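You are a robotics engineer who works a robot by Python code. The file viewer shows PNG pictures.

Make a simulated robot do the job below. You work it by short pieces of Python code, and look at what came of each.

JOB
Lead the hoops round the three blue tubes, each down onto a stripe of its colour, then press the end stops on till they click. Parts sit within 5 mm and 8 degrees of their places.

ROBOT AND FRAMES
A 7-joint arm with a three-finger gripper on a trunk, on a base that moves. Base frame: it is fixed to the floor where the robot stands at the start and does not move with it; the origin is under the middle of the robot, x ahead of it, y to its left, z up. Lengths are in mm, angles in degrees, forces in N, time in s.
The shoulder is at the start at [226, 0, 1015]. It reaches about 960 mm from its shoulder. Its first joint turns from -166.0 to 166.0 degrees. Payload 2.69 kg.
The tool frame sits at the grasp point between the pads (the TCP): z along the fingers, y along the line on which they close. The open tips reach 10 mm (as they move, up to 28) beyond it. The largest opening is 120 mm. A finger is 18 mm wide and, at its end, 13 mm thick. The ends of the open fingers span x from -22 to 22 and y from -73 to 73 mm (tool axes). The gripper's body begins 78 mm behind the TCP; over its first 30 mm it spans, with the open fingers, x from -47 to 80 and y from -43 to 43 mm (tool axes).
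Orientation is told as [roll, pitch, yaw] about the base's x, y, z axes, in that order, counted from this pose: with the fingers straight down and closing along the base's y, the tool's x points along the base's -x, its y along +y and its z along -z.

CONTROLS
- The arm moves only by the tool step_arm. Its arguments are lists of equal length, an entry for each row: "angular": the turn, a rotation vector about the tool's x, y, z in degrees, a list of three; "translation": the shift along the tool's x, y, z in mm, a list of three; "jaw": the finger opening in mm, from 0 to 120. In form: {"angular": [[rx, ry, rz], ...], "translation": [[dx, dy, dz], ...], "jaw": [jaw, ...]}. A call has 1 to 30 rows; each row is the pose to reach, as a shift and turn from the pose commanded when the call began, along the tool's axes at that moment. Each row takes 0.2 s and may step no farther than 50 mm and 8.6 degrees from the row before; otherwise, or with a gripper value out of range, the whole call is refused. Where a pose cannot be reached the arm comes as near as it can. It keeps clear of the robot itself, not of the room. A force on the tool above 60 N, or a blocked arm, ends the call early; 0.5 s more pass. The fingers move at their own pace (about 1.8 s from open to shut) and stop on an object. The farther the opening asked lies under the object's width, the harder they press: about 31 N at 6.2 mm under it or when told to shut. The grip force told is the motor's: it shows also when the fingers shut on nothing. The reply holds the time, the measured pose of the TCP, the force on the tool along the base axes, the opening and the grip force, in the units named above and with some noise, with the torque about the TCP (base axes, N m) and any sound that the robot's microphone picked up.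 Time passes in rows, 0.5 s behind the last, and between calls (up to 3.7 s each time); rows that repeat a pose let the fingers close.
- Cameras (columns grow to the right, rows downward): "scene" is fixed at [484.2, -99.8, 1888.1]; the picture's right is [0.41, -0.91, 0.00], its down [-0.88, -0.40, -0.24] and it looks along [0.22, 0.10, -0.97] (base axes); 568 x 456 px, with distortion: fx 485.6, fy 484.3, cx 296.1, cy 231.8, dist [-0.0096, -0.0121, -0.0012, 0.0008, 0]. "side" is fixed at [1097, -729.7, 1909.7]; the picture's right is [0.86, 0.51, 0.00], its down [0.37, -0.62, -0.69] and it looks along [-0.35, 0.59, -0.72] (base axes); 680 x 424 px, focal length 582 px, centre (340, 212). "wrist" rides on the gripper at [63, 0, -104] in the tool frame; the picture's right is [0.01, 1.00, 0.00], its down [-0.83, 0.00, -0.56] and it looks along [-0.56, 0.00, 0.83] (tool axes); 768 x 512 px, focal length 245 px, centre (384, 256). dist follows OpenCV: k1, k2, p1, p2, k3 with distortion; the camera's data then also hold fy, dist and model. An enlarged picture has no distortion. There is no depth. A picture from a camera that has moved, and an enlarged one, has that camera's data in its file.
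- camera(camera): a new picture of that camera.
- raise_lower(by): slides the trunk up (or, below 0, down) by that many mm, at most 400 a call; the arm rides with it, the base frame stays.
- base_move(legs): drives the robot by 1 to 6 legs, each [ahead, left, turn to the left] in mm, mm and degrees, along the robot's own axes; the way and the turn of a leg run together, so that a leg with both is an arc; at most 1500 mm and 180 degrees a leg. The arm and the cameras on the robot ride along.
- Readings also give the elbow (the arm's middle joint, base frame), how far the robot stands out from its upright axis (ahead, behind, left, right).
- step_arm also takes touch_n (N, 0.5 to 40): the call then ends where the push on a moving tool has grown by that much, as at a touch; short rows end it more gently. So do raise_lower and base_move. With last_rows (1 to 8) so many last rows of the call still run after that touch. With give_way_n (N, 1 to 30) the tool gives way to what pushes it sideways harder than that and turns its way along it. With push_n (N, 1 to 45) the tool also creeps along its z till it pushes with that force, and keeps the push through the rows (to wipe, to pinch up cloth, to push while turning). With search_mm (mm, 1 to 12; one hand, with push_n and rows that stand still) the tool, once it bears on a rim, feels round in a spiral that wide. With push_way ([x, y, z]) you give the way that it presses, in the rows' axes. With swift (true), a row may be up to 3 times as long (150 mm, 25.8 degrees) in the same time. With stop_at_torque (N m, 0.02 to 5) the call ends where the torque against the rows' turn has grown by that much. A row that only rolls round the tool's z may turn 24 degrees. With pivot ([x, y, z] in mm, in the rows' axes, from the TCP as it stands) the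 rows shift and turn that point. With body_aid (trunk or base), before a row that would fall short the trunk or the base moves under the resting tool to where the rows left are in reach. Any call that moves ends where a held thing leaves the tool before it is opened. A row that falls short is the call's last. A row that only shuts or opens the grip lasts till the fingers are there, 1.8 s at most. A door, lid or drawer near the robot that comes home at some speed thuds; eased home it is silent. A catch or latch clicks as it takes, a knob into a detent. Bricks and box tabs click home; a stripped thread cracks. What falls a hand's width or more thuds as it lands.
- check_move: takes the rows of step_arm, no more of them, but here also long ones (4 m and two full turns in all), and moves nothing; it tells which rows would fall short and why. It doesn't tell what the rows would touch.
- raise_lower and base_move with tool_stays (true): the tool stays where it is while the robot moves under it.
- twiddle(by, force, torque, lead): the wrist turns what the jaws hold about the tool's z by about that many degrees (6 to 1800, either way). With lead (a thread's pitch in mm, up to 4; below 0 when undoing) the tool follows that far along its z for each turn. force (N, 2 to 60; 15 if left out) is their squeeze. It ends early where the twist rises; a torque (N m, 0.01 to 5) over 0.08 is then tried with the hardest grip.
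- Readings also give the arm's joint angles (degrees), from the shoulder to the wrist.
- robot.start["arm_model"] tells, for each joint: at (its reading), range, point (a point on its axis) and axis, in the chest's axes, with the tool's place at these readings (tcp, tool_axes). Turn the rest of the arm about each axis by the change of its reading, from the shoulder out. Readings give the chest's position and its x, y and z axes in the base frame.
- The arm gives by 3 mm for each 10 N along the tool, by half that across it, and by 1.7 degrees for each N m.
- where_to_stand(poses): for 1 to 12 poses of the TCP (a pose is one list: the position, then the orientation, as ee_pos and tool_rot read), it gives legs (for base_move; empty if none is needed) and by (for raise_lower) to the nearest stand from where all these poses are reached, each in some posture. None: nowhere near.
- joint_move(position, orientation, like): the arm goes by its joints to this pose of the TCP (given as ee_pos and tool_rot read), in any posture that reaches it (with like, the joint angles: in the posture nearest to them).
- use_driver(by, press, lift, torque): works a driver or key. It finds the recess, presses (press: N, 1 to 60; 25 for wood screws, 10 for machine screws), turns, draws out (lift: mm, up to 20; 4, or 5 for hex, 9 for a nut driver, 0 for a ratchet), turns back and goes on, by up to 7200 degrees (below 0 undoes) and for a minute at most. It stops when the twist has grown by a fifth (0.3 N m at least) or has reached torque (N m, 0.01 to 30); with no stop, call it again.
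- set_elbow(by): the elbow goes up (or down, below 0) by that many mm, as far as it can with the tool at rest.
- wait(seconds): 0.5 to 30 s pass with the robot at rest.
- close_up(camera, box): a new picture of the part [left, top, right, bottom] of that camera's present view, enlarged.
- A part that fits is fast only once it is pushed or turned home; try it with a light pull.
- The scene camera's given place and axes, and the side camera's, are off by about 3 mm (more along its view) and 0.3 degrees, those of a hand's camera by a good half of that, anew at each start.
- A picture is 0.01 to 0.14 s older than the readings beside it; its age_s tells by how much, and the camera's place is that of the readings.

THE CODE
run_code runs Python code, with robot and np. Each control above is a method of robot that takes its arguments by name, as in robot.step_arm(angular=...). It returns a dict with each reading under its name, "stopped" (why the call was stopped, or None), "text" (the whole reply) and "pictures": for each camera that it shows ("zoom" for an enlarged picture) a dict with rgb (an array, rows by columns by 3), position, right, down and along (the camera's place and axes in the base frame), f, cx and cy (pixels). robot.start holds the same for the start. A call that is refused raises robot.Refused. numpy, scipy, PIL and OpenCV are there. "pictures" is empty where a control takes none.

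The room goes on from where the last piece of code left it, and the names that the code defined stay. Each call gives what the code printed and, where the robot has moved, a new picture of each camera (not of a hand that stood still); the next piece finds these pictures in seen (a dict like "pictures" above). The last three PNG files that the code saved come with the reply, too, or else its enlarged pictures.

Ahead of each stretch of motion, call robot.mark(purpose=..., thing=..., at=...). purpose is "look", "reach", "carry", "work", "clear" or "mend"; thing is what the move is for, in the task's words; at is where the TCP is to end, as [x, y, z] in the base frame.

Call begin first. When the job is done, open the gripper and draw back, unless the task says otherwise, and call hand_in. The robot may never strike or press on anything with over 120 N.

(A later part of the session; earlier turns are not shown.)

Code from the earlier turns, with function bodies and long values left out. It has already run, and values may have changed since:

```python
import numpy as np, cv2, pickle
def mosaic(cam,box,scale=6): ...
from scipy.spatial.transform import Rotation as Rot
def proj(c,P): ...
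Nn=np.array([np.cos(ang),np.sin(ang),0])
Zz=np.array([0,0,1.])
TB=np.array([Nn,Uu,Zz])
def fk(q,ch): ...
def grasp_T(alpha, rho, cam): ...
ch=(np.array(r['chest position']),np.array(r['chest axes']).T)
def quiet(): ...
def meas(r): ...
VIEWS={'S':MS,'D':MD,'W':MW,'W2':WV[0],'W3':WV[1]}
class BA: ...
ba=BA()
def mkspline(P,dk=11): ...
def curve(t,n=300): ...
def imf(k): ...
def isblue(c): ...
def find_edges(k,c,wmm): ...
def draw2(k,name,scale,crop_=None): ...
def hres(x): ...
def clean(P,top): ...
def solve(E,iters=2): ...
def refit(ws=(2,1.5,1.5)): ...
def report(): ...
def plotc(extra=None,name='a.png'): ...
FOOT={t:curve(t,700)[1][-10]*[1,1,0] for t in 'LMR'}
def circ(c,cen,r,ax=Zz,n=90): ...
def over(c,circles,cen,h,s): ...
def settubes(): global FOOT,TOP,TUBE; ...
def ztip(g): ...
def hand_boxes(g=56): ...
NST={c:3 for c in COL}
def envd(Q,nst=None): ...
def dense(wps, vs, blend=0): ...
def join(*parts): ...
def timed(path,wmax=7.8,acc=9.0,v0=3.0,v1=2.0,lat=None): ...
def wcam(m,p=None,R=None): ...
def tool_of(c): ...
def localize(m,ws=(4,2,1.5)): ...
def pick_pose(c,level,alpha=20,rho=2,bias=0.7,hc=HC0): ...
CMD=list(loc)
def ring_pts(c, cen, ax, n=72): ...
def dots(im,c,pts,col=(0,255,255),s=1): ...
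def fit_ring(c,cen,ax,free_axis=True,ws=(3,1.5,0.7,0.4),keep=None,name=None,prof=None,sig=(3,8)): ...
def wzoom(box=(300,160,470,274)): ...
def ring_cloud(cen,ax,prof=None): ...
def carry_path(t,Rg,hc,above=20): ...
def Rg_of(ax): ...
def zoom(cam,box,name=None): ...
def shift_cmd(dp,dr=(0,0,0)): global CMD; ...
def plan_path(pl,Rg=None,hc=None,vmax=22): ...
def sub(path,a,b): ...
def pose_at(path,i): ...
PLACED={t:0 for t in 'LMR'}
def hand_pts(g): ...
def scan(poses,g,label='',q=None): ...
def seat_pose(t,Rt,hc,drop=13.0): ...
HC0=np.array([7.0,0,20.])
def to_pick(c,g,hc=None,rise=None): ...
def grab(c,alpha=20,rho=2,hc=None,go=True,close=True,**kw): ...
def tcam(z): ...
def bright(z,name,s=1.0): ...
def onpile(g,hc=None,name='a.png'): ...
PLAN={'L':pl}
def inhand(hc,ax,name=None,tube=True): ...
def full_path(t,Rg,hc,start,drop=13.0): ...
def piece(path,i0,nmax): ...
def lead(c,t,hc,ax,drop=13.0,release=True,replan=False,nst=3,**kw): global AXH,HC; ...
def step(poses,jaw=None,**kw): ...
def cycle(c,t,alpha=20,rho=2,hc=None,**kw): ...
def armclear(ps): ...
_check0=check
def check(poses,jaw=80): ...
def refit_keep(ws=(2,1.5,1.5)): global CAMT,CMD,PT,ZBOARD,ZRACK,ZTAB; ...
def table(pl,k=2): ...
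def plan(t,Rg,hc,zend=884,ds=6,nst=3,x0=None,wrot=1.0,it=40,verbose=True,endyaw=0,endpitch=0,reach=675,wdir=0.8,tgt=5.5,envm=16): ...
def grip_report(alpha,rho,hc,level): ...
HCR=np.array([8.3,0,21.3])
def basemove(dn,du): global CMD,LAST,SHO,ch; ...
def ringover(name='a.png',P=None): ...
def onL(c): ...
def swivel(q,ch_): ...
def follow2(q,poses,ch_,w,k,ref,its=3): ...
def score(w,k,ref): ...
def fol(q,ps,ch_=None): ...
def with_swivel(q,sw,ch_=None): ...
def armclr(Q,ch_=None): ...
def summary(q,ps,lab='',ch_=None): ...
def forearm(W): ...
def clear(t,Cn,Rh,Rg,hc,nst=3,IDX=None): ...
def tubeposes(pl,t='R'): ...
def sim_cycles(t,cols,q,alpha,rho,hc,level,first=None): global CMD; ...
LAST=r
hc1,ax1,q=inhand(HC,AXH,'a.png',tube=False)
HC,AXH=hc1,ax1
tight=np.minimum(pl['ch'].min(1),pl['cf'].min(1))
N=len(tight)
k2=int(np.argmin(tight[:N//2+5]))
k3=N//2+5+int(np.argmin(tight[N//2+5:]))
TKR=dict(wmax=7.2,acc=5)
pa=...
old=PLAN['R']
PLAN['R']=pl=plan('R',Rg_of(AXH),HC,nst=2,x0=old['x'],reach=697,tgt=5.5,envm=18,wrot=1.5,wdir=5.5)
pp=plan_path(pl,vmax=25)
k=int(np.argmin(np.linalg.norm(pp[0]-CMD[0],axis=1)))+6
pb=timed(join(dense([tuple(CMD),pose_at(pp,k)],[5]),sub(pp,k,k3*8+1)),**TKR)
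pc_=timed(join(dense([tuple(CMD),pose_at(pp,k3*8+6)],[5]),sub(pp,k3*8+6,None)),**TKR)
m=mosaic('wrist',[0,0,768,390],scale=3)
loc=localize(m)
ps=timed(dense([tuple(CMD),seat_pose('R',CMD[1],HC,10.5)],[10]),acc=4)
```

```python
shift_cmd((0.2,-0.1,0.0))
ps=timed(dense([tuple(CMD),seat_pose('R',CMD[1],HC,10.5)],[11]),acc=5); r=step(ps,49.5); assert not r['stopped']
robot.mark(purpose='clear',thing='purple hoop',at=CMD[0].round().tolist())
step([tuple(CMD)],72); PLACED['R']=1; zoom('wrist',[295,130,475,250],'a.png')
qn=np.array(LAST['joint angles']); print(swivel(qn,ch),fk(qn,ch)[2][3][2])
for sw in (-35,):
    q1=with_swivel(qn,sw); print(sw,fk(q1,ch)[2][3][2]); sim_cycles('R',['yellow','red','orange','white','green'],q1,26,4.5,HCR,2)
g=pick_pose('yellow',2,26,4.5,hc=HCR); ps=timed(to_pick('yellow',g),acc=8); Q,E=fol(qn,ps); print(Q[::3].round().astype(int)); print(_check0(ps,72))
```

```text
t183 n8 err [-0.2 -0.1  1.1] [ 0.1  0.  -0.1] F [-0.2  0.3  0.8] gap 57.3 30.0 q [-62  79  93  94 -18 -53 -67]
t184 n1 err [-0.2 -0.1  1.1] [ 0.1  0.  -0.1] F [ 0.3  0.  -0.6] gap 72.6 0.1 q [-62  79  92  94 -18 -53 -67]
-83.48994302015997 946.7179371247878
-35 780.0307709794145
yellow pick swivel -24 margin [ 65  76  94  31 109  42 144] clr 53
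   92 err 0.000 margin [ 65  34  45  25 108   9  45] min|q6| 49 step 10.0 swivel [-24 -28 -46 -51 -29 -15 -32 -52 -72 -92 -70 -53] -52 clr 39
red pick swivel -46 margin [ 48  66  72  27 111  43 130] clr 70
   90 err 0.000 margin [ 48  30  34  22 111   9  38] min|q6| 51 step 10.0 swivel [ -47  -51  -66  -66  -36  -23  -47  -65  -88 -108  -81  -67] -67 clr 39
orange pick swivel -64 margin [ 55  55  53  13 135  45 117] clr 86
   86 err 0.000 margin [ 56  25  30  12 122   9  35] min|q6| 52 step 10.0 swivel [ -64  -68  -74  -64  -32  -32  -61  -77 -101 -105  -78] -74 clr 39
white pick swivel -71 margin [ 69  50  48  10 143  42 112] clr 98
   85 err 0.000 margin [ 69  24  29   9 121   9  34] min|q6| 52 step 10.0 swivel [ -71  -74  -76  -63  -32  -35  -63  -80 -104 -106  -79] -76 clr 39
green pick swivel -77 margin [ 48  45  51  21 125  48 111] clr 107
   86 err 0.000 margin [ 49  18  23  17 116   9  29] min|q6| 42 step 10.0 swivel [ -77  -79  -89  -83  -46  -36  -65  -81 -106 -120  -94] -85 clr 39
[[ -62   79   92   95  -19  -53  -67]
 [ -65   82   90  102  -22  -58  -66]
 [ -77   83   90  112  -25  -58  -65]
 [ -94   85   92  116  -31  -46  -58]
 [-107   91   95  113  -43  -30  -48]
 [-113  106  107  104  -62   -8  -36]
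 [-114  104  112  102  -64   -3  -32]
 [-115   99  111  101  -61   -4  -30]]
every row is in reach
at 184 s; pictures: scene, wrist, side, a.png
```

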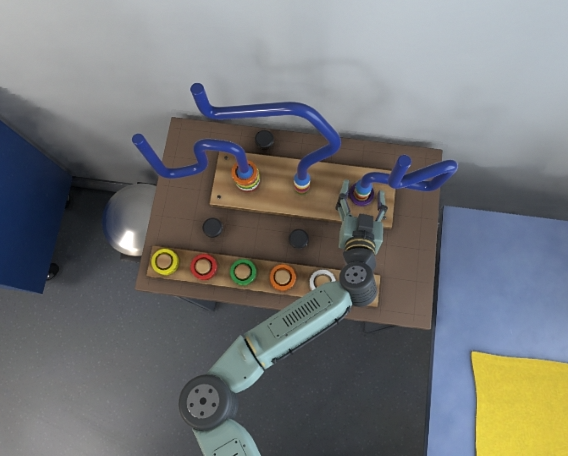

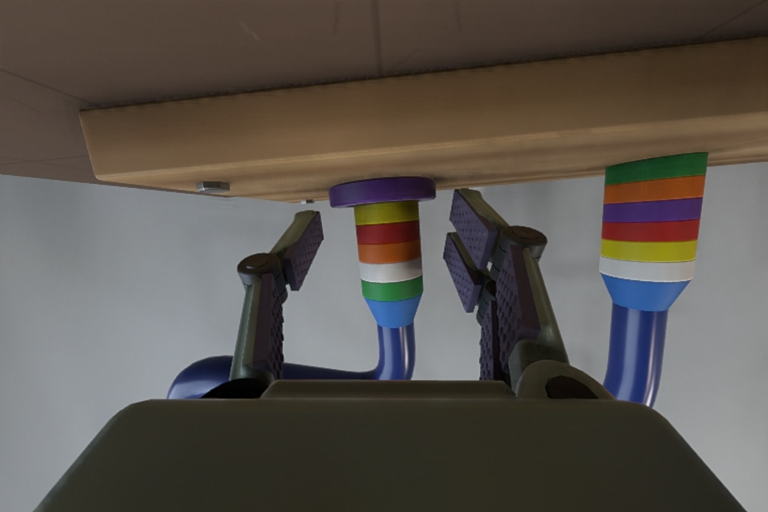

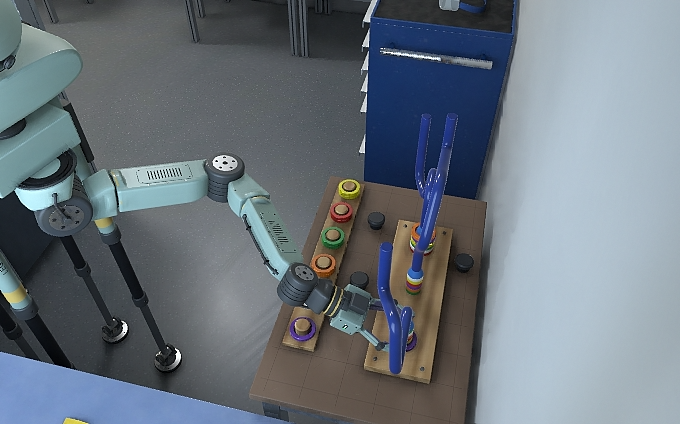

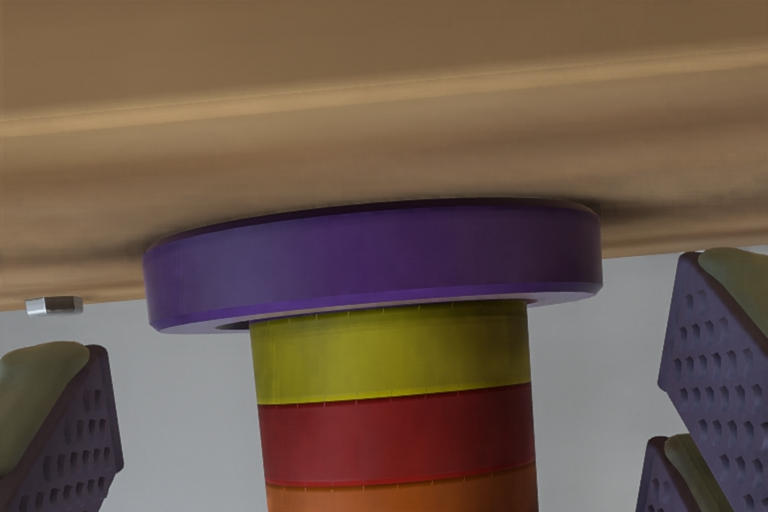

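```python
def to_pick(c,g,hc=None,rise=None):
    hc=HC0; p,R=CMD; h0=p+R@hc; back=-R[:,2]*[1,1,0]; back/=np.linalg.norm(back)
    zc=872; hg=g[0]+g[1]@hc; W=[h0]; Rs=[R]; vs=[]
    if (TB@h0)[0]>770:
        W+=[h0+back*6+Zz*(max(0,zc-24-h0[2])+2),h0*[1,1,0]+back*55+Zz*max(zc,h0[2]+8)]; Rs+=[R,R]; vs+=[18,25]
    W+=[hg*[1,1,0]+Nn*10+Zz*zc,hg+Zz*22,hg]; Rs+=[g[1]]*3; vs+=[42,22,10]
    return dense([(w-r_@hc,r_) for w,r_ in zip(W,Rs)],vs,9)
PFF=np.array([-0.5,0,0.5])@TB
_pick0=pick_pose
def pick_pose(c,level,alpha=20,rho=2,bias=0.7,hc=HC0):
    p,R=_pick0(c,level,alpha,rho,bias,hc); return p+PFF,R
g=pick_pose('yellow',2,26,4.5,hc=HCR); path=to_pick('yellow',g); hn=(path[0]+Rot.from_quat(path[1]).apply(HC0))@TB.T; j=int(np.argmax(hn[:,0]<745))
ps=timed(sub(path,0,j),acc=8); scan(ps,72)
robot.mark(purpose='reach',thing='yellow hoop',at=g[0].round().tolist())
step(ps,72); qn=np.array(LAST['joint angles']); q1=with_swivel(qn,-26); dz=fk(q1,ch)[2][3][2]-fk(qn,ch)[2][3][2]; print(dz)
r=robot.set_elbow(by=float(dz)); LAST=r; qn=np.array(r['joint angles']); print(r['stopped'],qn,'swivel',swivel(qn,ch),TB@(meas(r)[0]-CMD[0]))
m=mosaic('wrist',[0,0,768,390],scale=2); loc=localize(m)
sim_cycles('R',['yellow','red','orange','white','green'],qn,26,4.5,HCR,2); quiet()
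```

```text
scan  finger/body/wrist [ 8.2 21.1 53.4] at [0. 0. 0.]
t186 n8 err [1.2 0.2 0.2] [ 0.1 -0.1 -0.2] F [-0.7  0.4  1.2] gap 72.6 0.2 q [-72  83  91 110 -24 -59 -66]
-221.86093742621756
None [-52.2  39.3  44.6 110.2  -9.3 -73.7 -16.8] swivel -26.50559389161026 [ 0.88 -1.9  -0.23]
loc 332 res 0.14 tool-cmd [ 0.1 -0.8  0.4] [ 0.17  0.18 -0.25]
yellow pick swivel -16 margin [ 73  85 103  31 112  40 140] clr 106
   92 err 0.000 margin [ 73  35  52  25 112   9  49] min|q6| 49 step 10.0 swivel [-16 -20 -38 -43 -23 -10 -26 -46 -64 -83 -61 -44] -44 clr 37
red pick swivel -31 margin [ 54  71  85  27 114  41 137] clr 66
   90 err 0.000 margin [ 55  33  40  22 115   9  42] min|q6| 50 step 10.0 swivel [ -32  -39  -56  -57  -29  -18  -41  -59  -81 -100  -73  -59] -59 clr 39
orange pick swivel -52 margin [ 55  61  57  13 135  43 124] clr 81
   86 err 0.000 margin [ 55  30  35  12 127   9  39] min|q6| 51 step 10.0 swivel [-52 -58 -66 -56 -27 -28 -56 -72 -95 -98 -70] -67 clr 39
white pick swivel -62 margin [ 68  55  51  10 144  39 118] clr 92
   85 err 0.000 margin [ 68  28  33   9 125   9  37] min|q6| 51 step 10.0 swivel [ -62  -66  -69  -56  -28  -31  -58  -75  -98 -100  -72] -70 clr 39
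green pick swivel -69 margin [ 48  53  54  21 124  47 116] clr 102
   86 err 0.000 margin [ 48  22  27  17 119   9  32] min|q6| 46 step 10.0 swivel [ -69  -72  -82  -76  -41  -32  -61  -77 -101 -115  -88] -80 clr 39
at 188 s; pictures: scene, wrist, side, q.png
```

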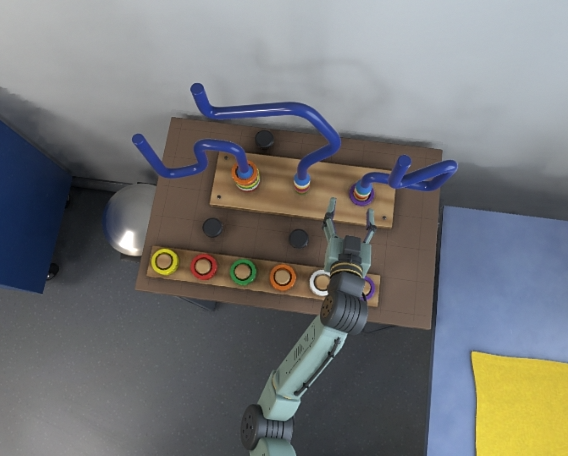

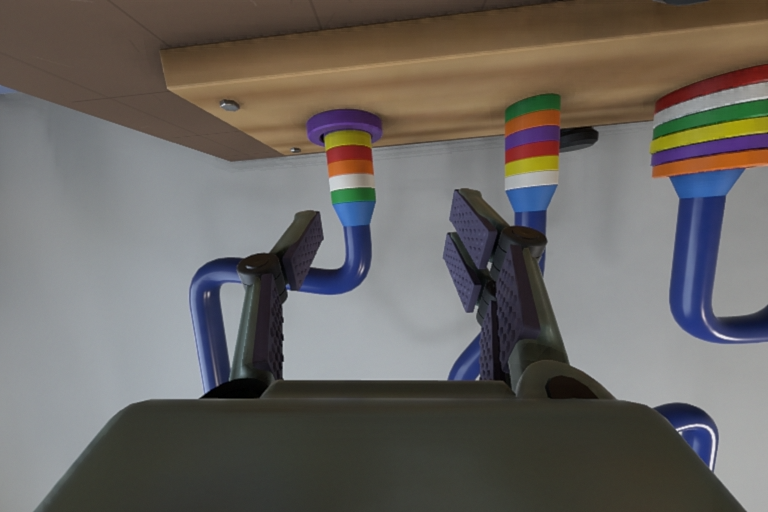

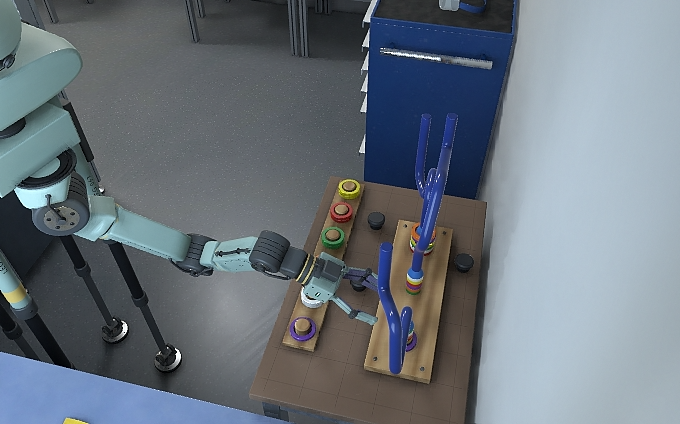

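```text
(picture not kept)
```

```python
shift_cmd((0,-0.3,0.1)); TK=dict(wmax=7.6,acc=5.5)
def armclear(ps):
    return armclr(fol(LAST['joint angles'],ps)[0]).min()
HCR=np.array([8.2,0,21.0])
cycle('yellow','R',26,4.5,HCR,drop=10.5)
```

```text
scan yellow finger/body/wrist [ 4.2 20.1 95.3] at [0.99 0.99 0.04]
t193 n21 err [-0.2  1.1 -1. ] [-0.2 -0.   0.1] F [-0.5 -0.2 -1. ] gap 57.7 18.7 q [-90  32  28 101 -51 -72  33]
on pile [ 7.5  0.  20.8] q 0.88
t199 n27 err [-0.4  0.6  0.8] [-0.  -0.2  0.1] F [-0.3  0.8 -0.1] gap 57.7 30.3 q [-44  70  42 104 -18 -82 -29]
in hand [ 7.4 -0.1 21.1] alpha 25.9 roll 4.4 q 0.92
t204 n27 err [0.2 0.9 1.6] [0.1 0.1 0.2] F [ 0.4 -0.7  0.1] gap 57.7 30.0 q [  -6   74   16   71   15 -103 -114]
in hand [ 7.4 -0.1 21.3] alpha 25.8 roll 4.5 q 0.97
t210 n27 err [0.1 1.5 0.2] [-0.1  0.   0. ] F [ 0.2  0.6 -0.5] gap 57.7 29.9 q [-39  67  87  84  32 -79 -12]
in hand [ 7.5 -0.1 21.3] alpha 25.9 roll 4.4 q 0.91
t215 n24 err [0.6 0.8 1. ] [ 0.  -0.2 -0.2] F [ 0.2 -0.5  0.5] gap 57.7 30.3 q [-53  49  58  94  -9 -61 -30]
elbow [ 294. -167.  794.]
t216 n1 err [0.  0.7 1.3] [ 0.  -0.2 -0.2] F [0.4 0.2 0. ] gap 71.7 0.1 q [-53  49  58  95  -9 -61 -30]
at 216 s; pictures: scene, wrist, side, b.png, a.png
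```

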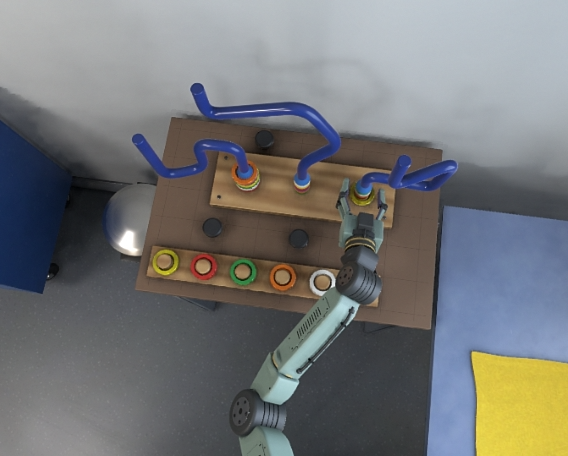

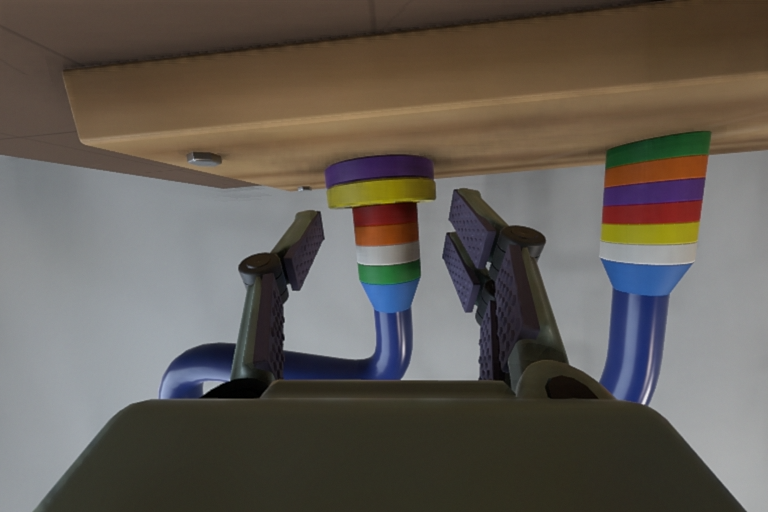

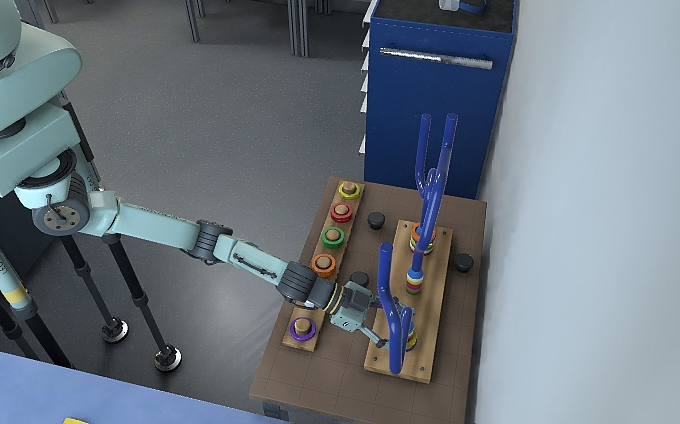

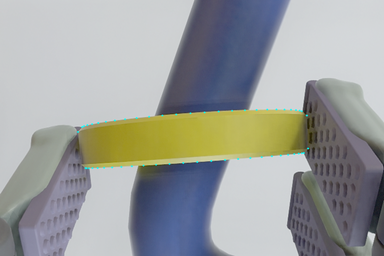

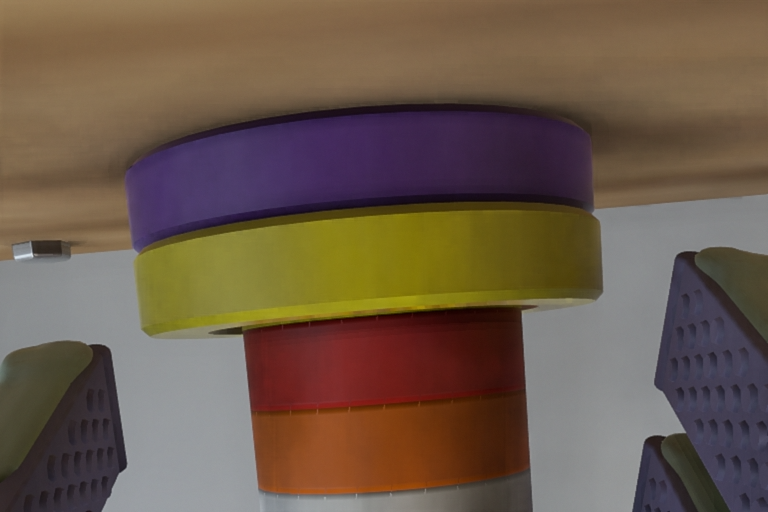

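```python
PFF=np.array([-0.5,0,0.9])@TB
cycle('red','R',26,4.5,HCR,drop=10.5)
```

```text
scan red finger/body/wrist [ 4.6 21.5 63. ] at [0.99 0.99 0.  ]
t222 n22 err [ 0.4  0.1 -1.1] [ 0.1  0.  -0. ] F [ 0.5 -0.   0.9] gap 57.5 17.7 q [-105   32   55  115  -46  -66   16]
on pile [ 8.8  0.5 19.3] q 0.92
t227 n26 err [0.8 0.  0.4] [0.2 0.2 0.1] F [0.3 0.4 0.1] gap 57.5 30.8 q [-51  74  51 105 -21 -78 -37]
in hand [ 8.2  0.2 20.7] alpha 25.9 roll 4.9 q 0.80
t233 n26 err [0.8 0.5 1.5] [-0.1  0.1  0.1] F [-0.2 -0.2  0.7] gap 57.5 29.7 q [ -11   74   22   75    7 -102 -119]
in hand [ 7.4 -0.2 22.3] alpha 25.9 roll 4.7 q 0.96
t239 n27 err [-0.9  0.4  0.7] [-0.2 -0.2 -0.2] F [0.4 0.7 0. ] gap 57.5 29.9 q [-38  75  95  83  24 -84 -23]
in hand [ 7.4 -0.2 22.3] alpha 25.9 roll 4.8 q 0.93
t244 n24 err [1.3 1.  1. ] [-0.  -0.2 -0. ] F [-0.4 -0.7  0.4] gap 57.5 30.1 q [-58  57  68  95 -13 -61 -40]
elbow [ 305. -129.  834.]
t245 n1 err [1.3 1.1 1. ] [-0.  -0.2 -0. ] F [-0.5 -0.   0.7] gap 72.5 0.0 q [-58  57  68  95 -13 -61 -40]
at 245 s; pictures: scene, wrist, side, b.png, a.png
```

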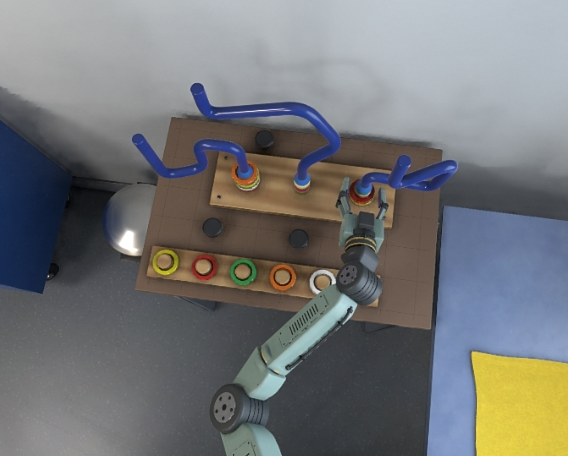

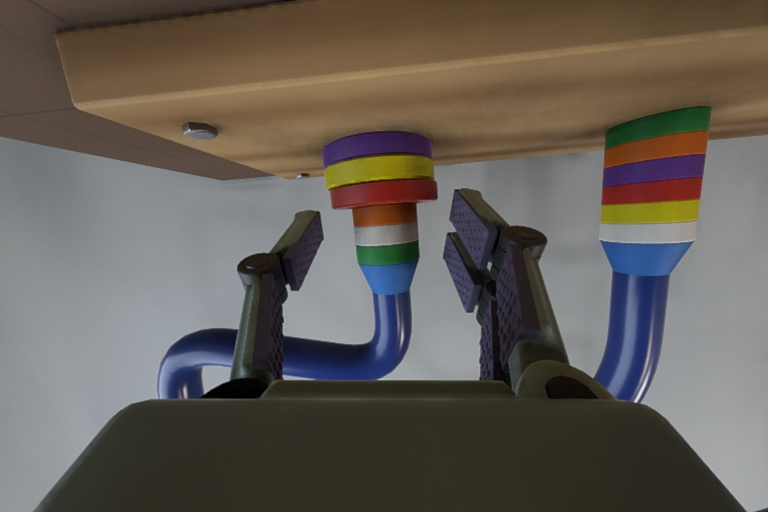

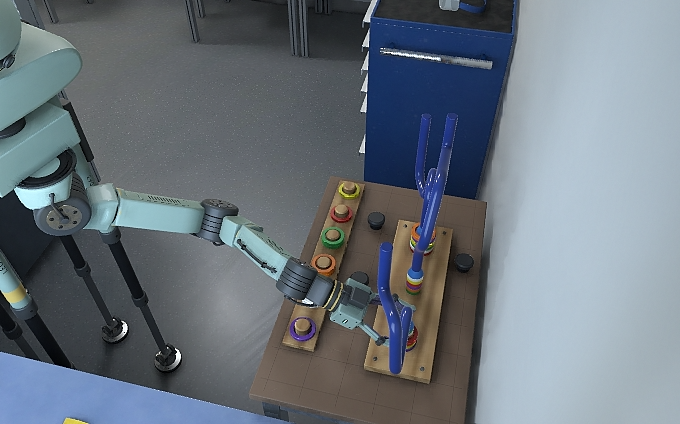

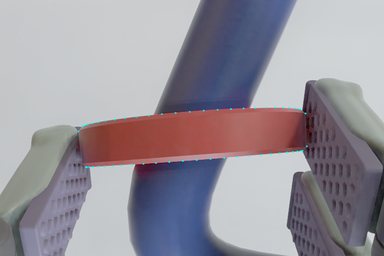

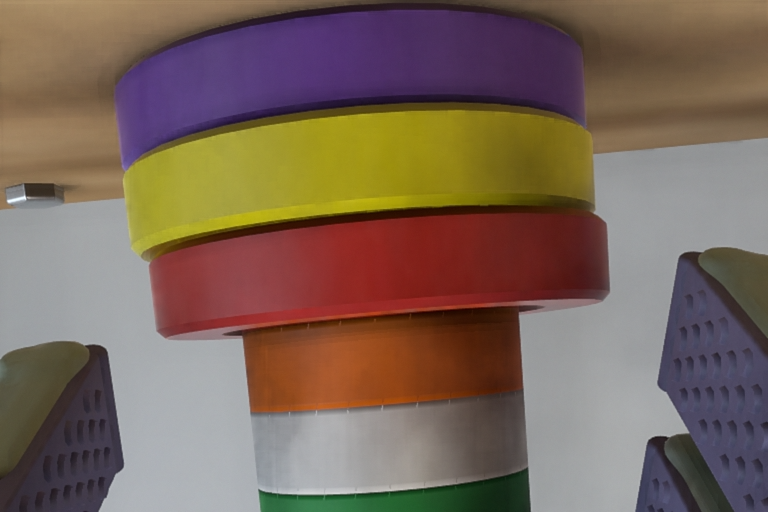

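```python
def best_fit(z,hc,ax,free,keep,name=None):
    v=hc-z['position']; v/=np.linalg.norm(v); out=[]
    for d in (-2.2,0,2.2):
        h0=hc+v*d; h0[1]=-0.15; h,a,q=fit_ring(z,h0,ax,free,keep=keep,ws=(1.6,0.8,0.4) if d==0 else (0.8,0.6,0.4)); out.append((q-0.35*max(0,abs(h[1]+0.15)-0.15),h,a,q))
    s_,h,a,q=max(out,key=lambda o:o[0])
    if name: fit_ring(z,h,a,free,keep=keep,ws=(0.3,),name=name)
    return h,a,s_
def inhand(hc,ax,name=None,tube=True):
    z=tcam(zoom('wrist',(295,150,475,270))); cx=proj(z,hc)[0]; pxmm=z['f']/((hc-z['position'])@z['along'])
    far=1 if (z['position']-hc)@ax>0 else -1
    keep=(lambda h,n:~((n[:,1]*far>0)&(np.abs(h[:,0]-cx)<19*pxmm))) if tube else None
    h,a,q=best_fit(z,hc,ax,True,keep,name); print('in hand',h.round(1),'alpha %.1f roll %.1f q %.2f'%(np.degrees(np.arctan2(-a[2],-a[0])),np.degrees(np.arcsin(a[1])),q)); return h,a,q
def onpile(g,hc=None,name='a.png'):
    hc=HC0 if hc is None else hc; ax=g[1].T@Zz
    h,a,q=best_fit(tcam(wzoom()),hc,ax,False,lambda h,n:n[:,1]>-0.3,name); print('on pile',h.round(1),'q %.2f'%q); return h,a,q
HCR=np.array([8.2,0,20.7])
cycle('orange','R',26,4.5,HCR,drop=10.5)
```

```text
scan orange finger/body/wrist [ 4.5 20.5 72.8] at [0.98 0.98 0.  ]
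t249 n18 err [ 1.2 -0.2 -0.4] [ 0.  -0.4 -0. ] F [ 0.4  0.1 -0.1] gap 57.6 18.2 q [-109   41   86  133  -23  -65  -22]
on pile [ 8.1 -0.  21.2] q 0.93
t254 n25 err [0.1 0.7 1. ] [-0.2 -0.2 -0. ] F [ 0.5 -0.2 -0.5] gap 57.6 30.1 q [-56  74  59 108 -20 -72 -44]
in hand [ 8.2 -0.1 21.2] alpha 25.9 roll 4.7 q 0.94
t260 n26 err [0.8 0.8 0.1] [-0.2  0.2 -0. ] F [ 0.8  0.2 -0.5] gap 57.6 29.9 q [ -10   82   32   61    6 -106 -118]
in hand [ 8.1 -0.1 21.4] alpha 26.0 roll 4.7 q 0.97
t266 n25 err [-0.2  1.2  0.8] [-0.1 -0.2 -0.1] F [ 0.4  0.5 -0.2] gap 57.6 30.1 q [-37  79  99  82  20 -86 -27]
in hand [ 8.2 -0.1 21.4] alpha 26.0 roll 4.7 q 0.96
t271 n23 err [-0.2  1.   1.1] [-0.1  0.1 -0. ] F [ 0.1 -0.   0.5] gap 57.6 30.4 q [-59  63  73  95 -16 -60 -44]
elbow [ 307. -116.  864.]
t272 n1 err [-0.2  1.   1.1] [-0.1  0.1 -0. ] F [ 0.5  0.5 -0.2] gap 71.6 0.0 q [-59  63  73  95 -16 -60 -44]
at 272 s; pictures: scene, wrist, side, b.png, a.png
```

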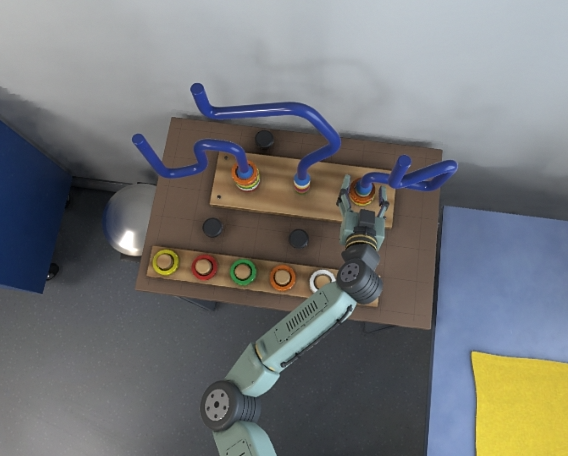

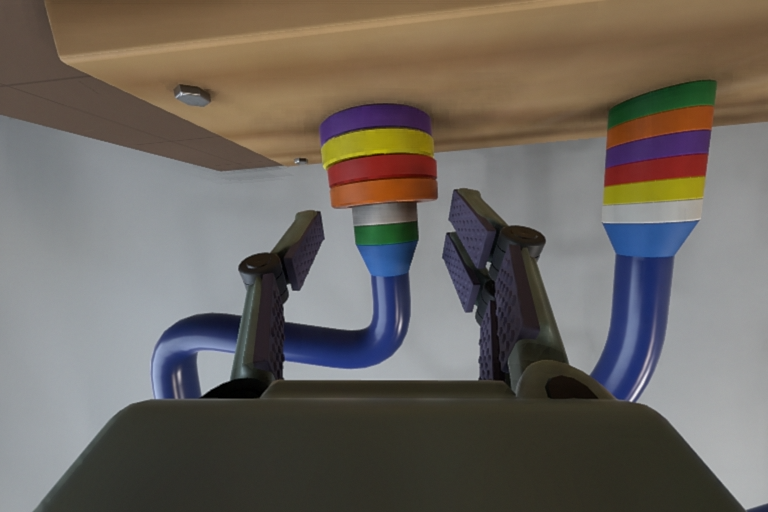

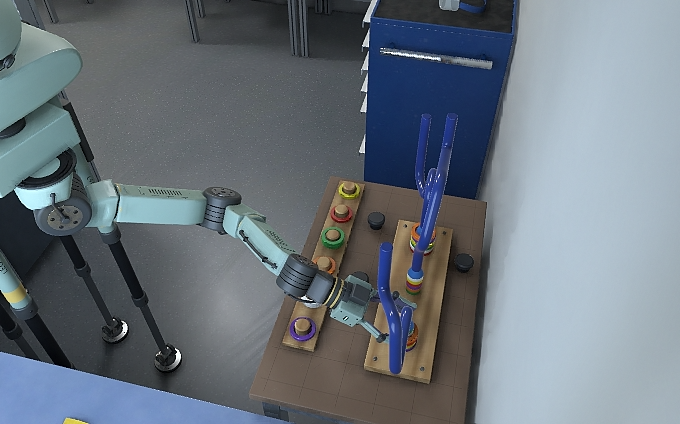

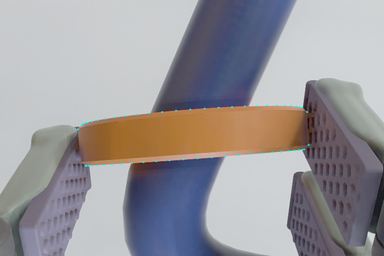

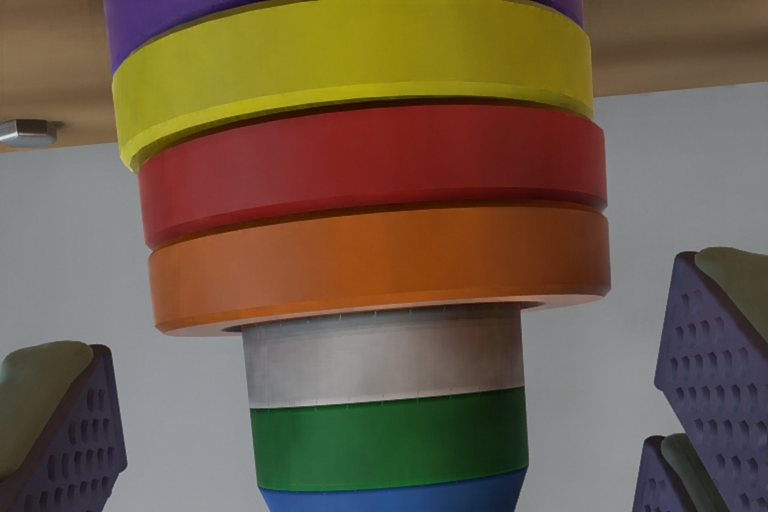

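```python
_grab0=grab
def grab(c,alpha=20,rho=2,hc=None,**kw):
    g=pick_pose(c,NST[c],alpha,rho,hc=HC0 if hc is None else hc); ck=check(timed(to_pick(c,g),acc=8),72); assert ck.startswith('every'),ck
    return _grab0(c,alpha,rho,hc,**kw)
cycle('white','R',26,4.5,HCR,drop=10.5)
```

```text
scan white finger/body/wrist [ 4.5 22.2 81.4] at [0.98 0.98 0.  ]
t276 n16 err [ 0.9  0.1 -0. ] [ 0.1 -0.2  0.1] F [-0.4  0.1  0.9] gap 57.4 17.3 q [-98  49  93 136 -10 -72 -42]
on pile [ 8.1 -0.1 21.1] q 0.85
t281 n25 err [-0.5  1.   0.2] [ 0.1 -0.2 -0.1] F [-0.2  0.3  0.1] gap 57.4 30.0 q [-58  71  60 109 -18 -68 -47]
in hand [ 8.4  0.1 20.3] alpha 26.2 roll 4.6 q 0.87
t286 n25 err [-0.2  0.1  0.2] [0.1 0.2 0.1] F [-0.7  0.1 -0.1] gap 57.4 30.8 q [ -10   84   33   58    6 -106 -118]
in hand [ 8.1 -0.1 21.2] alpha 26.2 roll 4.6 q 0.98
t292 n25 err [-0.   1.1  0.2] [-0.3 -0.  -0.1] F [ 0.1 -0.6  0.7] gap 57.4 30.3 q [-37  80 100  83  18 -86 -26]
in hand [ 8.2 -0.1 21.2] alpha 26.2 roll 4.7 q 0.91
t297 n22 err [-0.2  0.   0.5] [ 0.2 -0.1  0. ] F [ 0.2 -0.8 -0.7] gap 57.4 29.3 q [-59  65  74  95 -18 -61 -46]
elbow [ 314. -107.  879.]
t298 n1 err [-0.2  0.   0.5] [ 0.2 -0.1  0. ] F [0.3 0.4 0. ] gap 72.3 0.1 q [-59  65  74  95 -18 -61 -46]
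at 298 s; pictures: scene, wrist, side, b.png, a.png
```

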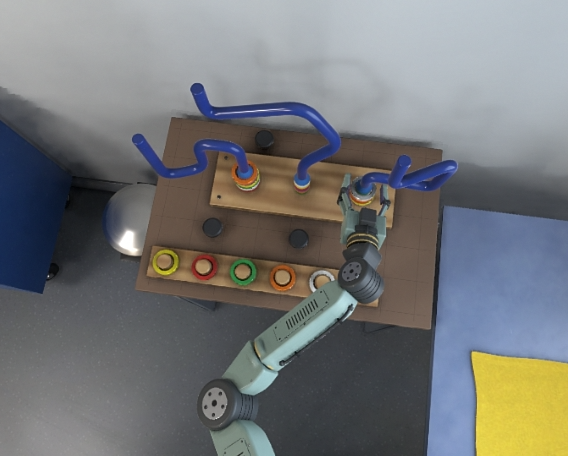

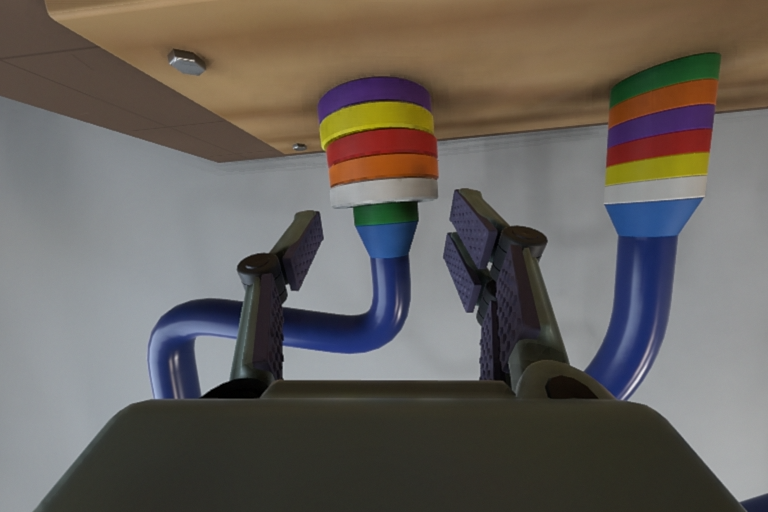

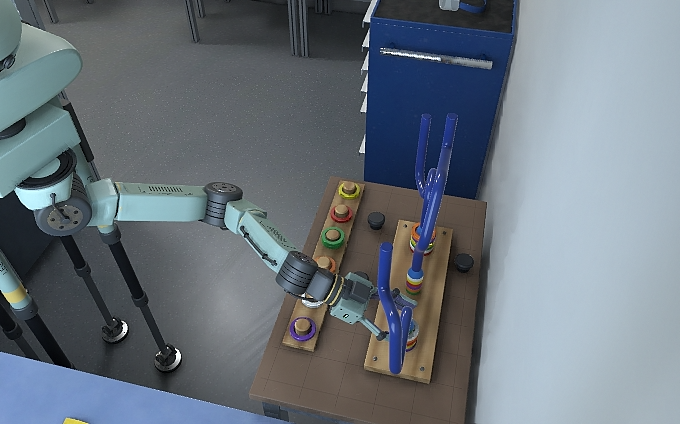

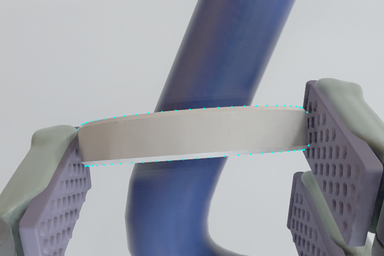

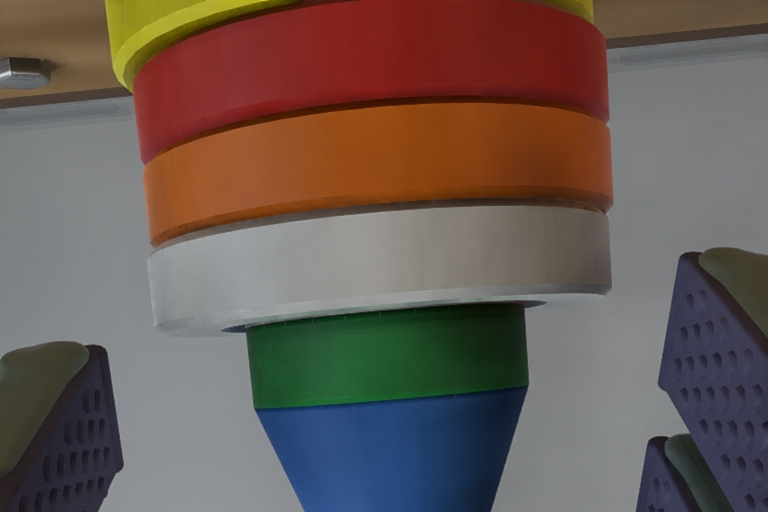

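```python
cycle('green','R',26,4.5,HCR,drop=10.5)
```

```text
scan green finger/body/wrist [ 4.5 22.2 90.7] at [0.99 0.99 0.04]
t302 n19 err [0.9 2.  0.4] [-0.1 -0.1  0. ] F [-0.3  0.1  0.2] gap 57.7 17.2 q [-117   55   88  125  -36  -51  -21]
on pile [ 8.1 -0.1 21.2] q 0.92
t308 n25 err [-0.2  1.2  0.2] [0.1 0.3 0.1] F [ 0.4 -0.   0.6] gap 57.7 30.1 q [-60  87  64 105 -30 -70 -52]
in hand [ 8.2 -0.1 21.4] alpha 25.9 roll 4.5 q 0.96
t313 n25 err [ 0.   1.9 -0.6] [ 0.1  0.2 -0.3] F [ 0.7  0.4 -1.6] gap 57.7 30.5 q [ -19   75   32   78   -5 -101 -127]
in hand [ 8.1 -0.1 21.5] alpha 26.0 roll 4.5 q 0.93
t319 n26 err [-0.1  1.1  0.4] [ 0.   0.1 -0.1] F [ 0.   0.7 -0.2] gap 57.7 29.5 q [-33  83 103  79  14 -90 -41]
in hand [ 8.2 -0.1 21.5] alpha 26.0 roll 4.5 q 0.95
t324 n23 err [ 1.6 -0.1 -0.2] [-0.1 -0.2  0. ] F [0.3 1.1 0. ] gap 57.7 30.0 q [-61  73  79  96 -21 -60 -53]
elbow [319. -94. 910.]
t324 n1 err [ 1.5 -0.2 -0.1] [-0.  -0.2  0.1] F [ 0.5  0.2 -0.2] gap 72.2 0.2 q [-61  73  79  96 -21 -60 -53]
at 324 s; pictures: scene, wrist, side, b.png, a.png
```

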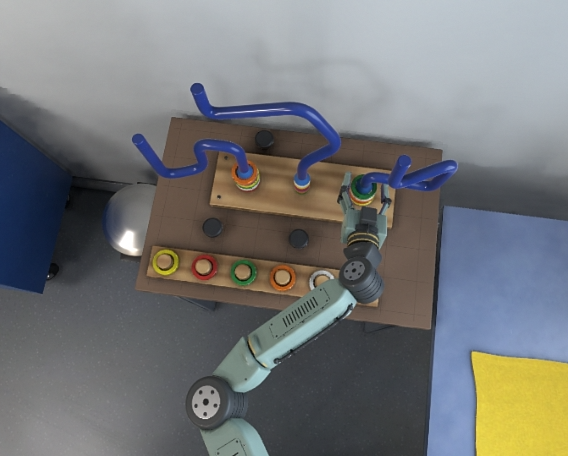

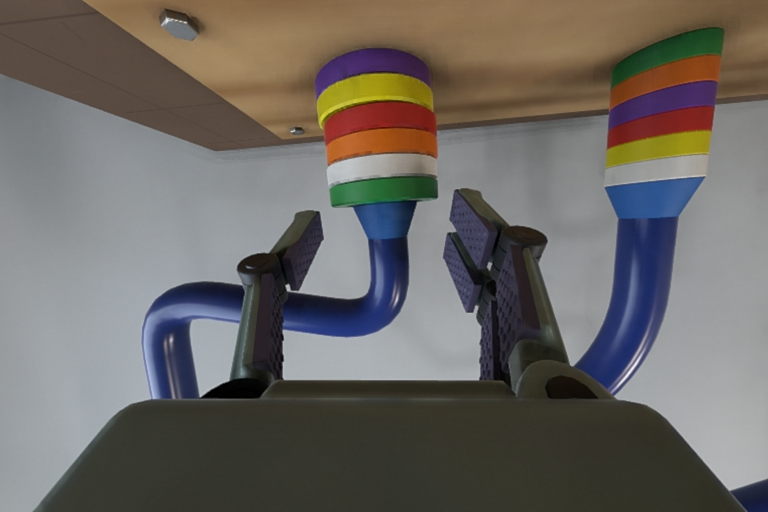

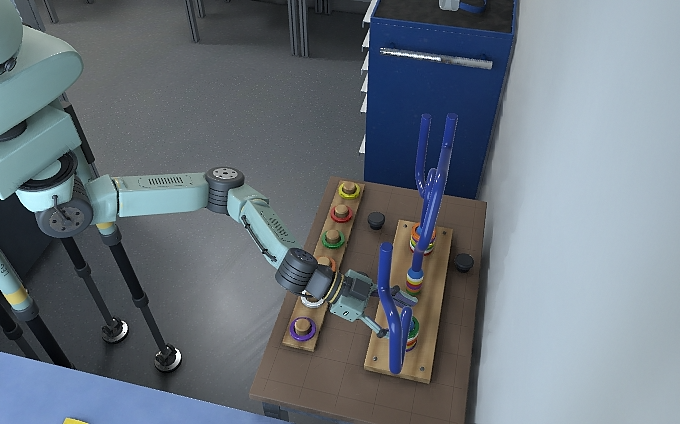

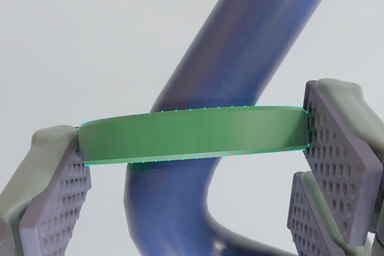

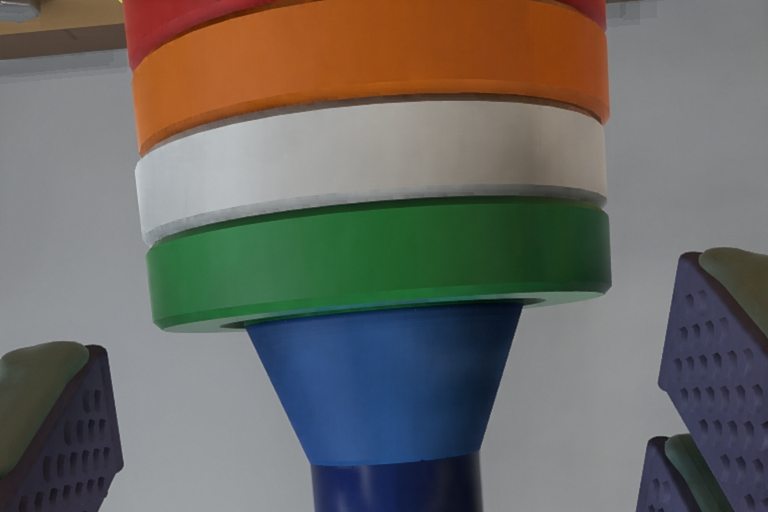

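```python
def grip1(alpha,rho,hc,g=66):
    R=grasp_T(alpha,rho,'down'); f=lambda P:(R@(np.array(P)-hc)); zt=ztip(g)
    print('a',alpha,'rho',rho,'hc',hc,'| over rack: finger %.1f thumb inner %.1f outer(open) %.1f'%(f([22,29,27])[2]+5,f([9,-29,27])[2]+5,f([9,-g/2-13,zt])[2]+5),'| thumb edge at tangent %.1f'%(f([9,-29,hc[2]])[2]+f([9,-29,hc[2]])[0]*np.tan(np.radians(alpha))/np.cos(np.radians(rho))),'tip beyond %.1f'%f([9,-29,27])[0], 'finger corner beyond %.1f'%f([22,29,27])[0])
for al,rho,hx in [(26,10,16.9),(26,9.5,16.6),(20,10.5,16.4),(32,9,17.2)]: grip1(al,rho,np.array([hx,0,21.]))
HCM=np.array([16.7,0,21.0]); RgM=grasp_T(26,10,'down')
PLAN['M']=plan('M',RgM,HCM,nst=1,reach=685,tgt=5.5,envm=18,wrot=1.3,wdir=3.0,endyaw=-19); table(PLAN['M'],4)
qn=np.array(LAST['joint angles'])
for sw in (None,-35,-5):
    print('start',sw); sim_cycles('M',['green','orange','purple','red','yellow','white'],qn if sw is None else with_swivel(qn,sw),26,10,HCM,1)
```

```text
a 26 rho 10 hc [16.9  0.  21. ] | over rack: finger 2.9 thumb inner 4.4 outer(open) 1.9 | thumb edge at tangent 3.7 tip beyond 8.9 finger corner beyond 3.2
a 26 rho 9.5 hc [16.6  0.  21. ] | over rack: finger 2.4 thumb inner 4.4 outer(open) 2.0 | thumb edge at tangent 3.6 tip beyond 8.7 finger corner beyond 3.0
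a 20 rho 10.5 hc [16.4  0.  21. ] | over rack: finger 3.1 thumb inner 4.5 outer(open) 1.8 | thumb edge at tangent 2.5 tip beyond 8.2 finger corner beyond 3.7
a 32 rho 9 hc [17.2  0.  21. ] | over rack: finger 2.4 thumb inner 4.2 outer(open) 2.1 | thumb edge at tangent 5.1 tip beyond 9.4 finger corner beyond 2.5
M it 37 cost 330 hoop 4.8 finger 5.5 body 14.7 env 60.0 reach 685 roll -113.0 32.0 pitch -14.0 -1.0 yaw -27.0 35.0
[[ 832  -13 1179    0    0    0    0   -5   -9    9   20   88   19   88   38   99]
 [ 832  -13 1155    0    0    0   -1   -8  -12    8   18   18   17   15   30   99]
 [ 832  -13 1131    0    0    0   -5  -10  -15    8   18   18   17   12   24   99]
 [ 832  -15 1107   -9    0    1  -23  -11  -20    6   12   15   16   16   29   99]
 [ 831  -28 1092  -78   -1    3  -64  -10  -27    5   15    6   14   12   25   99]
 [ 831  -51 1094 -111    0    0  -94   -7  -21    6   17    7   17    9   23   99]
 [ 832  -73 1103 -111    0    0 -110   -7  -10    8   18   18   17   10   19   99]
 [ 832  -95 1111 -111    0    0 -113   -8   -4    8   18   18   17   10   18   99]
 [ 832 -118 1120 -111    0    0 -112   -9    2    8   18   18   17   11   19   99]
 [ 832 -140 1129 -111    0    0 -111  -11    8    8   18   18   17   11   20   99]
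 [ 832 -162 1137 -108    0   -1 -105  -13   17    7   18   17   18    9   21   99]
 [ 831 -185 1137  -78    0   -2  -87  -14   29    6   17   15   15    7   25   99]
 [ 829 -205 1127  -43    0   -1  -62  -11   35    5   17   14   14    6   26   99]
 [ 828 -220 1108  -32    0    0  -44   -6   24    7   18   16   16    8   20   99]
 [ 826 -232 1088  -32    0    0  -34   -5   16    8   18   18   17   12   19   99]
 [ 824 -245 1067  -29    0    0  -29   -6   14    8   18   17   18    9   19   99]
 [ 822 -251 1045   -4    0   -2  -16   -7   16    6   17   15   16    7   20   99]
 [ 820 -246 1023   26    0   -1    4   -6   16    5   18   14   14    6   20   99]
 [ 818 -234 1003   38    0    0   23   -4    6    7   18   16   16    8   17   99]
 [ 816 -220  984   38    0    0   32   -4   -3    8   18   18   17   13   19   99]
 [ 814 -206  964   29    0    0   27   -5   -7    8   19   18   17   15   24   99]
 [ 812 -197  942   16    0    0   16   -6   -9    8   18   18   17   15   26   99]
 [ 812 -193  919    3    0    0    6   -5  -12    8   18   18   17   13   23   86]
 [ 812 -193  895    0    0    0    0   -3  -16    9   18   18   17   11   17   67]]
start None
green pick swivel -71 margin [ 49  51  52  20 129  49 118] clr 108
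   78 err 0.151 margin [49  0 29 19 31 59 81] min|q6| 8 step 14.0 swivel [ -71  -78  -74  -57  -37  -92 -120 -124 -133 -121] -115 clr 77
orange pick swivel -104 margin [ 65  17  33  13 135  63  89] clr 82
   78 err 0.357 margin [61  0 29 12  0 59 81] min|q6| 8 step 42.0 swivel [-104 -114 -104  -82  -55  -95 -128 -123 -132 -123] -116 clr 86
purple pick swivel -104 margin [ 80  17  33  11 135  34  76] clr 91
   80 err 0.356 margin [67  0 29 10  0 34 77] min|q6| 8 step 17.0 swivel [-104 -107 -113  -90  -58  -67 -129 -121 -130 -120] -118 clr 96
red pick swivel -107 margin [ 50  16  33  30 135  93  98] clr 99
   76 err 2.868 margin [42  0  0  0  0 59  0] min|q6| 2 step 152.0 swivel [-108 -122 -133 -107  -80 -119 -152 -135 -133 -122] -119 clr 61
yellow pick swivel -112 margin [ 50  14  32  42 134 102 100] clr 108
   75 err 3.124 margin [41  0  0  0  0 32  0] min|q6| 0 step 152.0 swivel [-113 -127 -131 -105  -78 -118 -152 -122 -133 -122] -120 clr 61
white pick swivel -104 margin [ 76  16  32  10 133  48  82] clr 118
   76 err 0.356 margin [65  0 29  9  0 48 81] min|q6| 8 step 21.0 swivel [-104 -110 -105  -85  -54  -81 -129 -122 -132 -121] -122 clr 108
start -35
green pick swivel -16 margin [ 69  75  95  20 133  37 147] clr 84
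   78 err 0.000 margin [70 30 62 19 72 30 85] min|q6| 31 step 14.0 swivel [-16 -28 -32 -21  -4 -16 -45 -62 -84 -77] -76 clr 77
orange pick swivel -64 margin [ 57  47  52  13 109  50 131] clr 82
   78 err 0.033 margin [57  0 29 12 45 49 80] min|q6| 8 step 16.0 swivel [ -64  -69  -67  -53  -31  -73 -106 -123 -132 -123] -116 clr 86
purple pick swivel -104 margin [ 80  17  33  11 135  34  76] clr 91
   80 err 0.356 margin [67  0 29 10  0 34 77] min|q6| 8 step 17.0 swivel [-104 -107 -113  -90  -58  -67 -129 -121 -130 -120] -118 clr 96
red pick swivel -107 margin [ 50  16  33  30 135  93  98] clr 99
   76 err 2.868 margin [42  0  0  0  0 59  0] min|q6| 2 step 152.0 swivel [-108 -122 -133 -107  -80 -119 -152 -135 -133 -122] -119 clr 61
yellow pick swivel -112 margin [ 50  14  32  42 134 102 100] clr 108
   75 err 3.124 margin [41  0  0  0  0 32  0] min|q6| 0 step 152.0 swivel [-113 -127 -131 -105  -78 -118 -152 -122 -133 -122] -120 clr 61
white pick swivel -104 margin [ 76  16  32  10 133  48  82] clr 118
   76 err 0.356 margin [65  0 29  9  0 48 81] min|q6| 8 step 21.0 swivel [-104 -110 -105  -85  -54  -81 -129 -122 -132 -121] -122 clr 108
start -5
green pick swivel 1 margin [120  79 138  20 140  28 142] clr 70
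   78 err 0.000 margin [112  33 108  19 103  20 106] min|q6| 59 step 11.0 swivel [  1   3   5  14  33  30   2 -15 -30 -19] -18 clr 54
orange pick swivel -5 margin [ 99  75 116  13 126  31 147] clr 57
   78 err 0.000 margin [94 33 84 12 87 24 94] min|q6| 47 step 12.0 swivel [ -5 -14 -15  -7  12   7 -20 -37 -58 -48] -47 clr 76
purple pick swivel -36 margin [ 86  67  61  11 115  22 139] clr 80
   80 err 0.000 margin [87 30 60 10 71 21 84] min|q6| 30 step 14.0 swivel [-36 -41 -38 -33 -11 -11 -35 -57 -80 -78] -80 clr 96
red pick swivel -75 margin [ 45  44  54  30 108  75 150] clr 99
   76 err 0.191 margin [45  0 29 30 24 59 81] min|q6| 8 step 13.0 swivel [ -75  -80  -77  -60  -39  -92 -122 -124 -133 -122] -119 clr 106
yellow pick swivel -112 margin [ 50  14  32  42 134 102 100] clr 108
   75 err 3.124 margin [41  0  0  0  0 32  0] min|q6| 0 step 152.0 swivel [-113 -127 -131 -105  -78 -118 -152 -122 -133 -122] -120 clr 61
white pick swivel -104 margin [ 76  16  32  10 133  48  82] clr 118
   76 err 0.356 margin [65  0 29  9  0 48 81] min|q6| 8 step 21.0 swivel [-104 -110 -105  -85  -54  -81 -129 -122 -132 -121] -122 clr 108
at 324 s; pictures: none, as the robot has not moved
```

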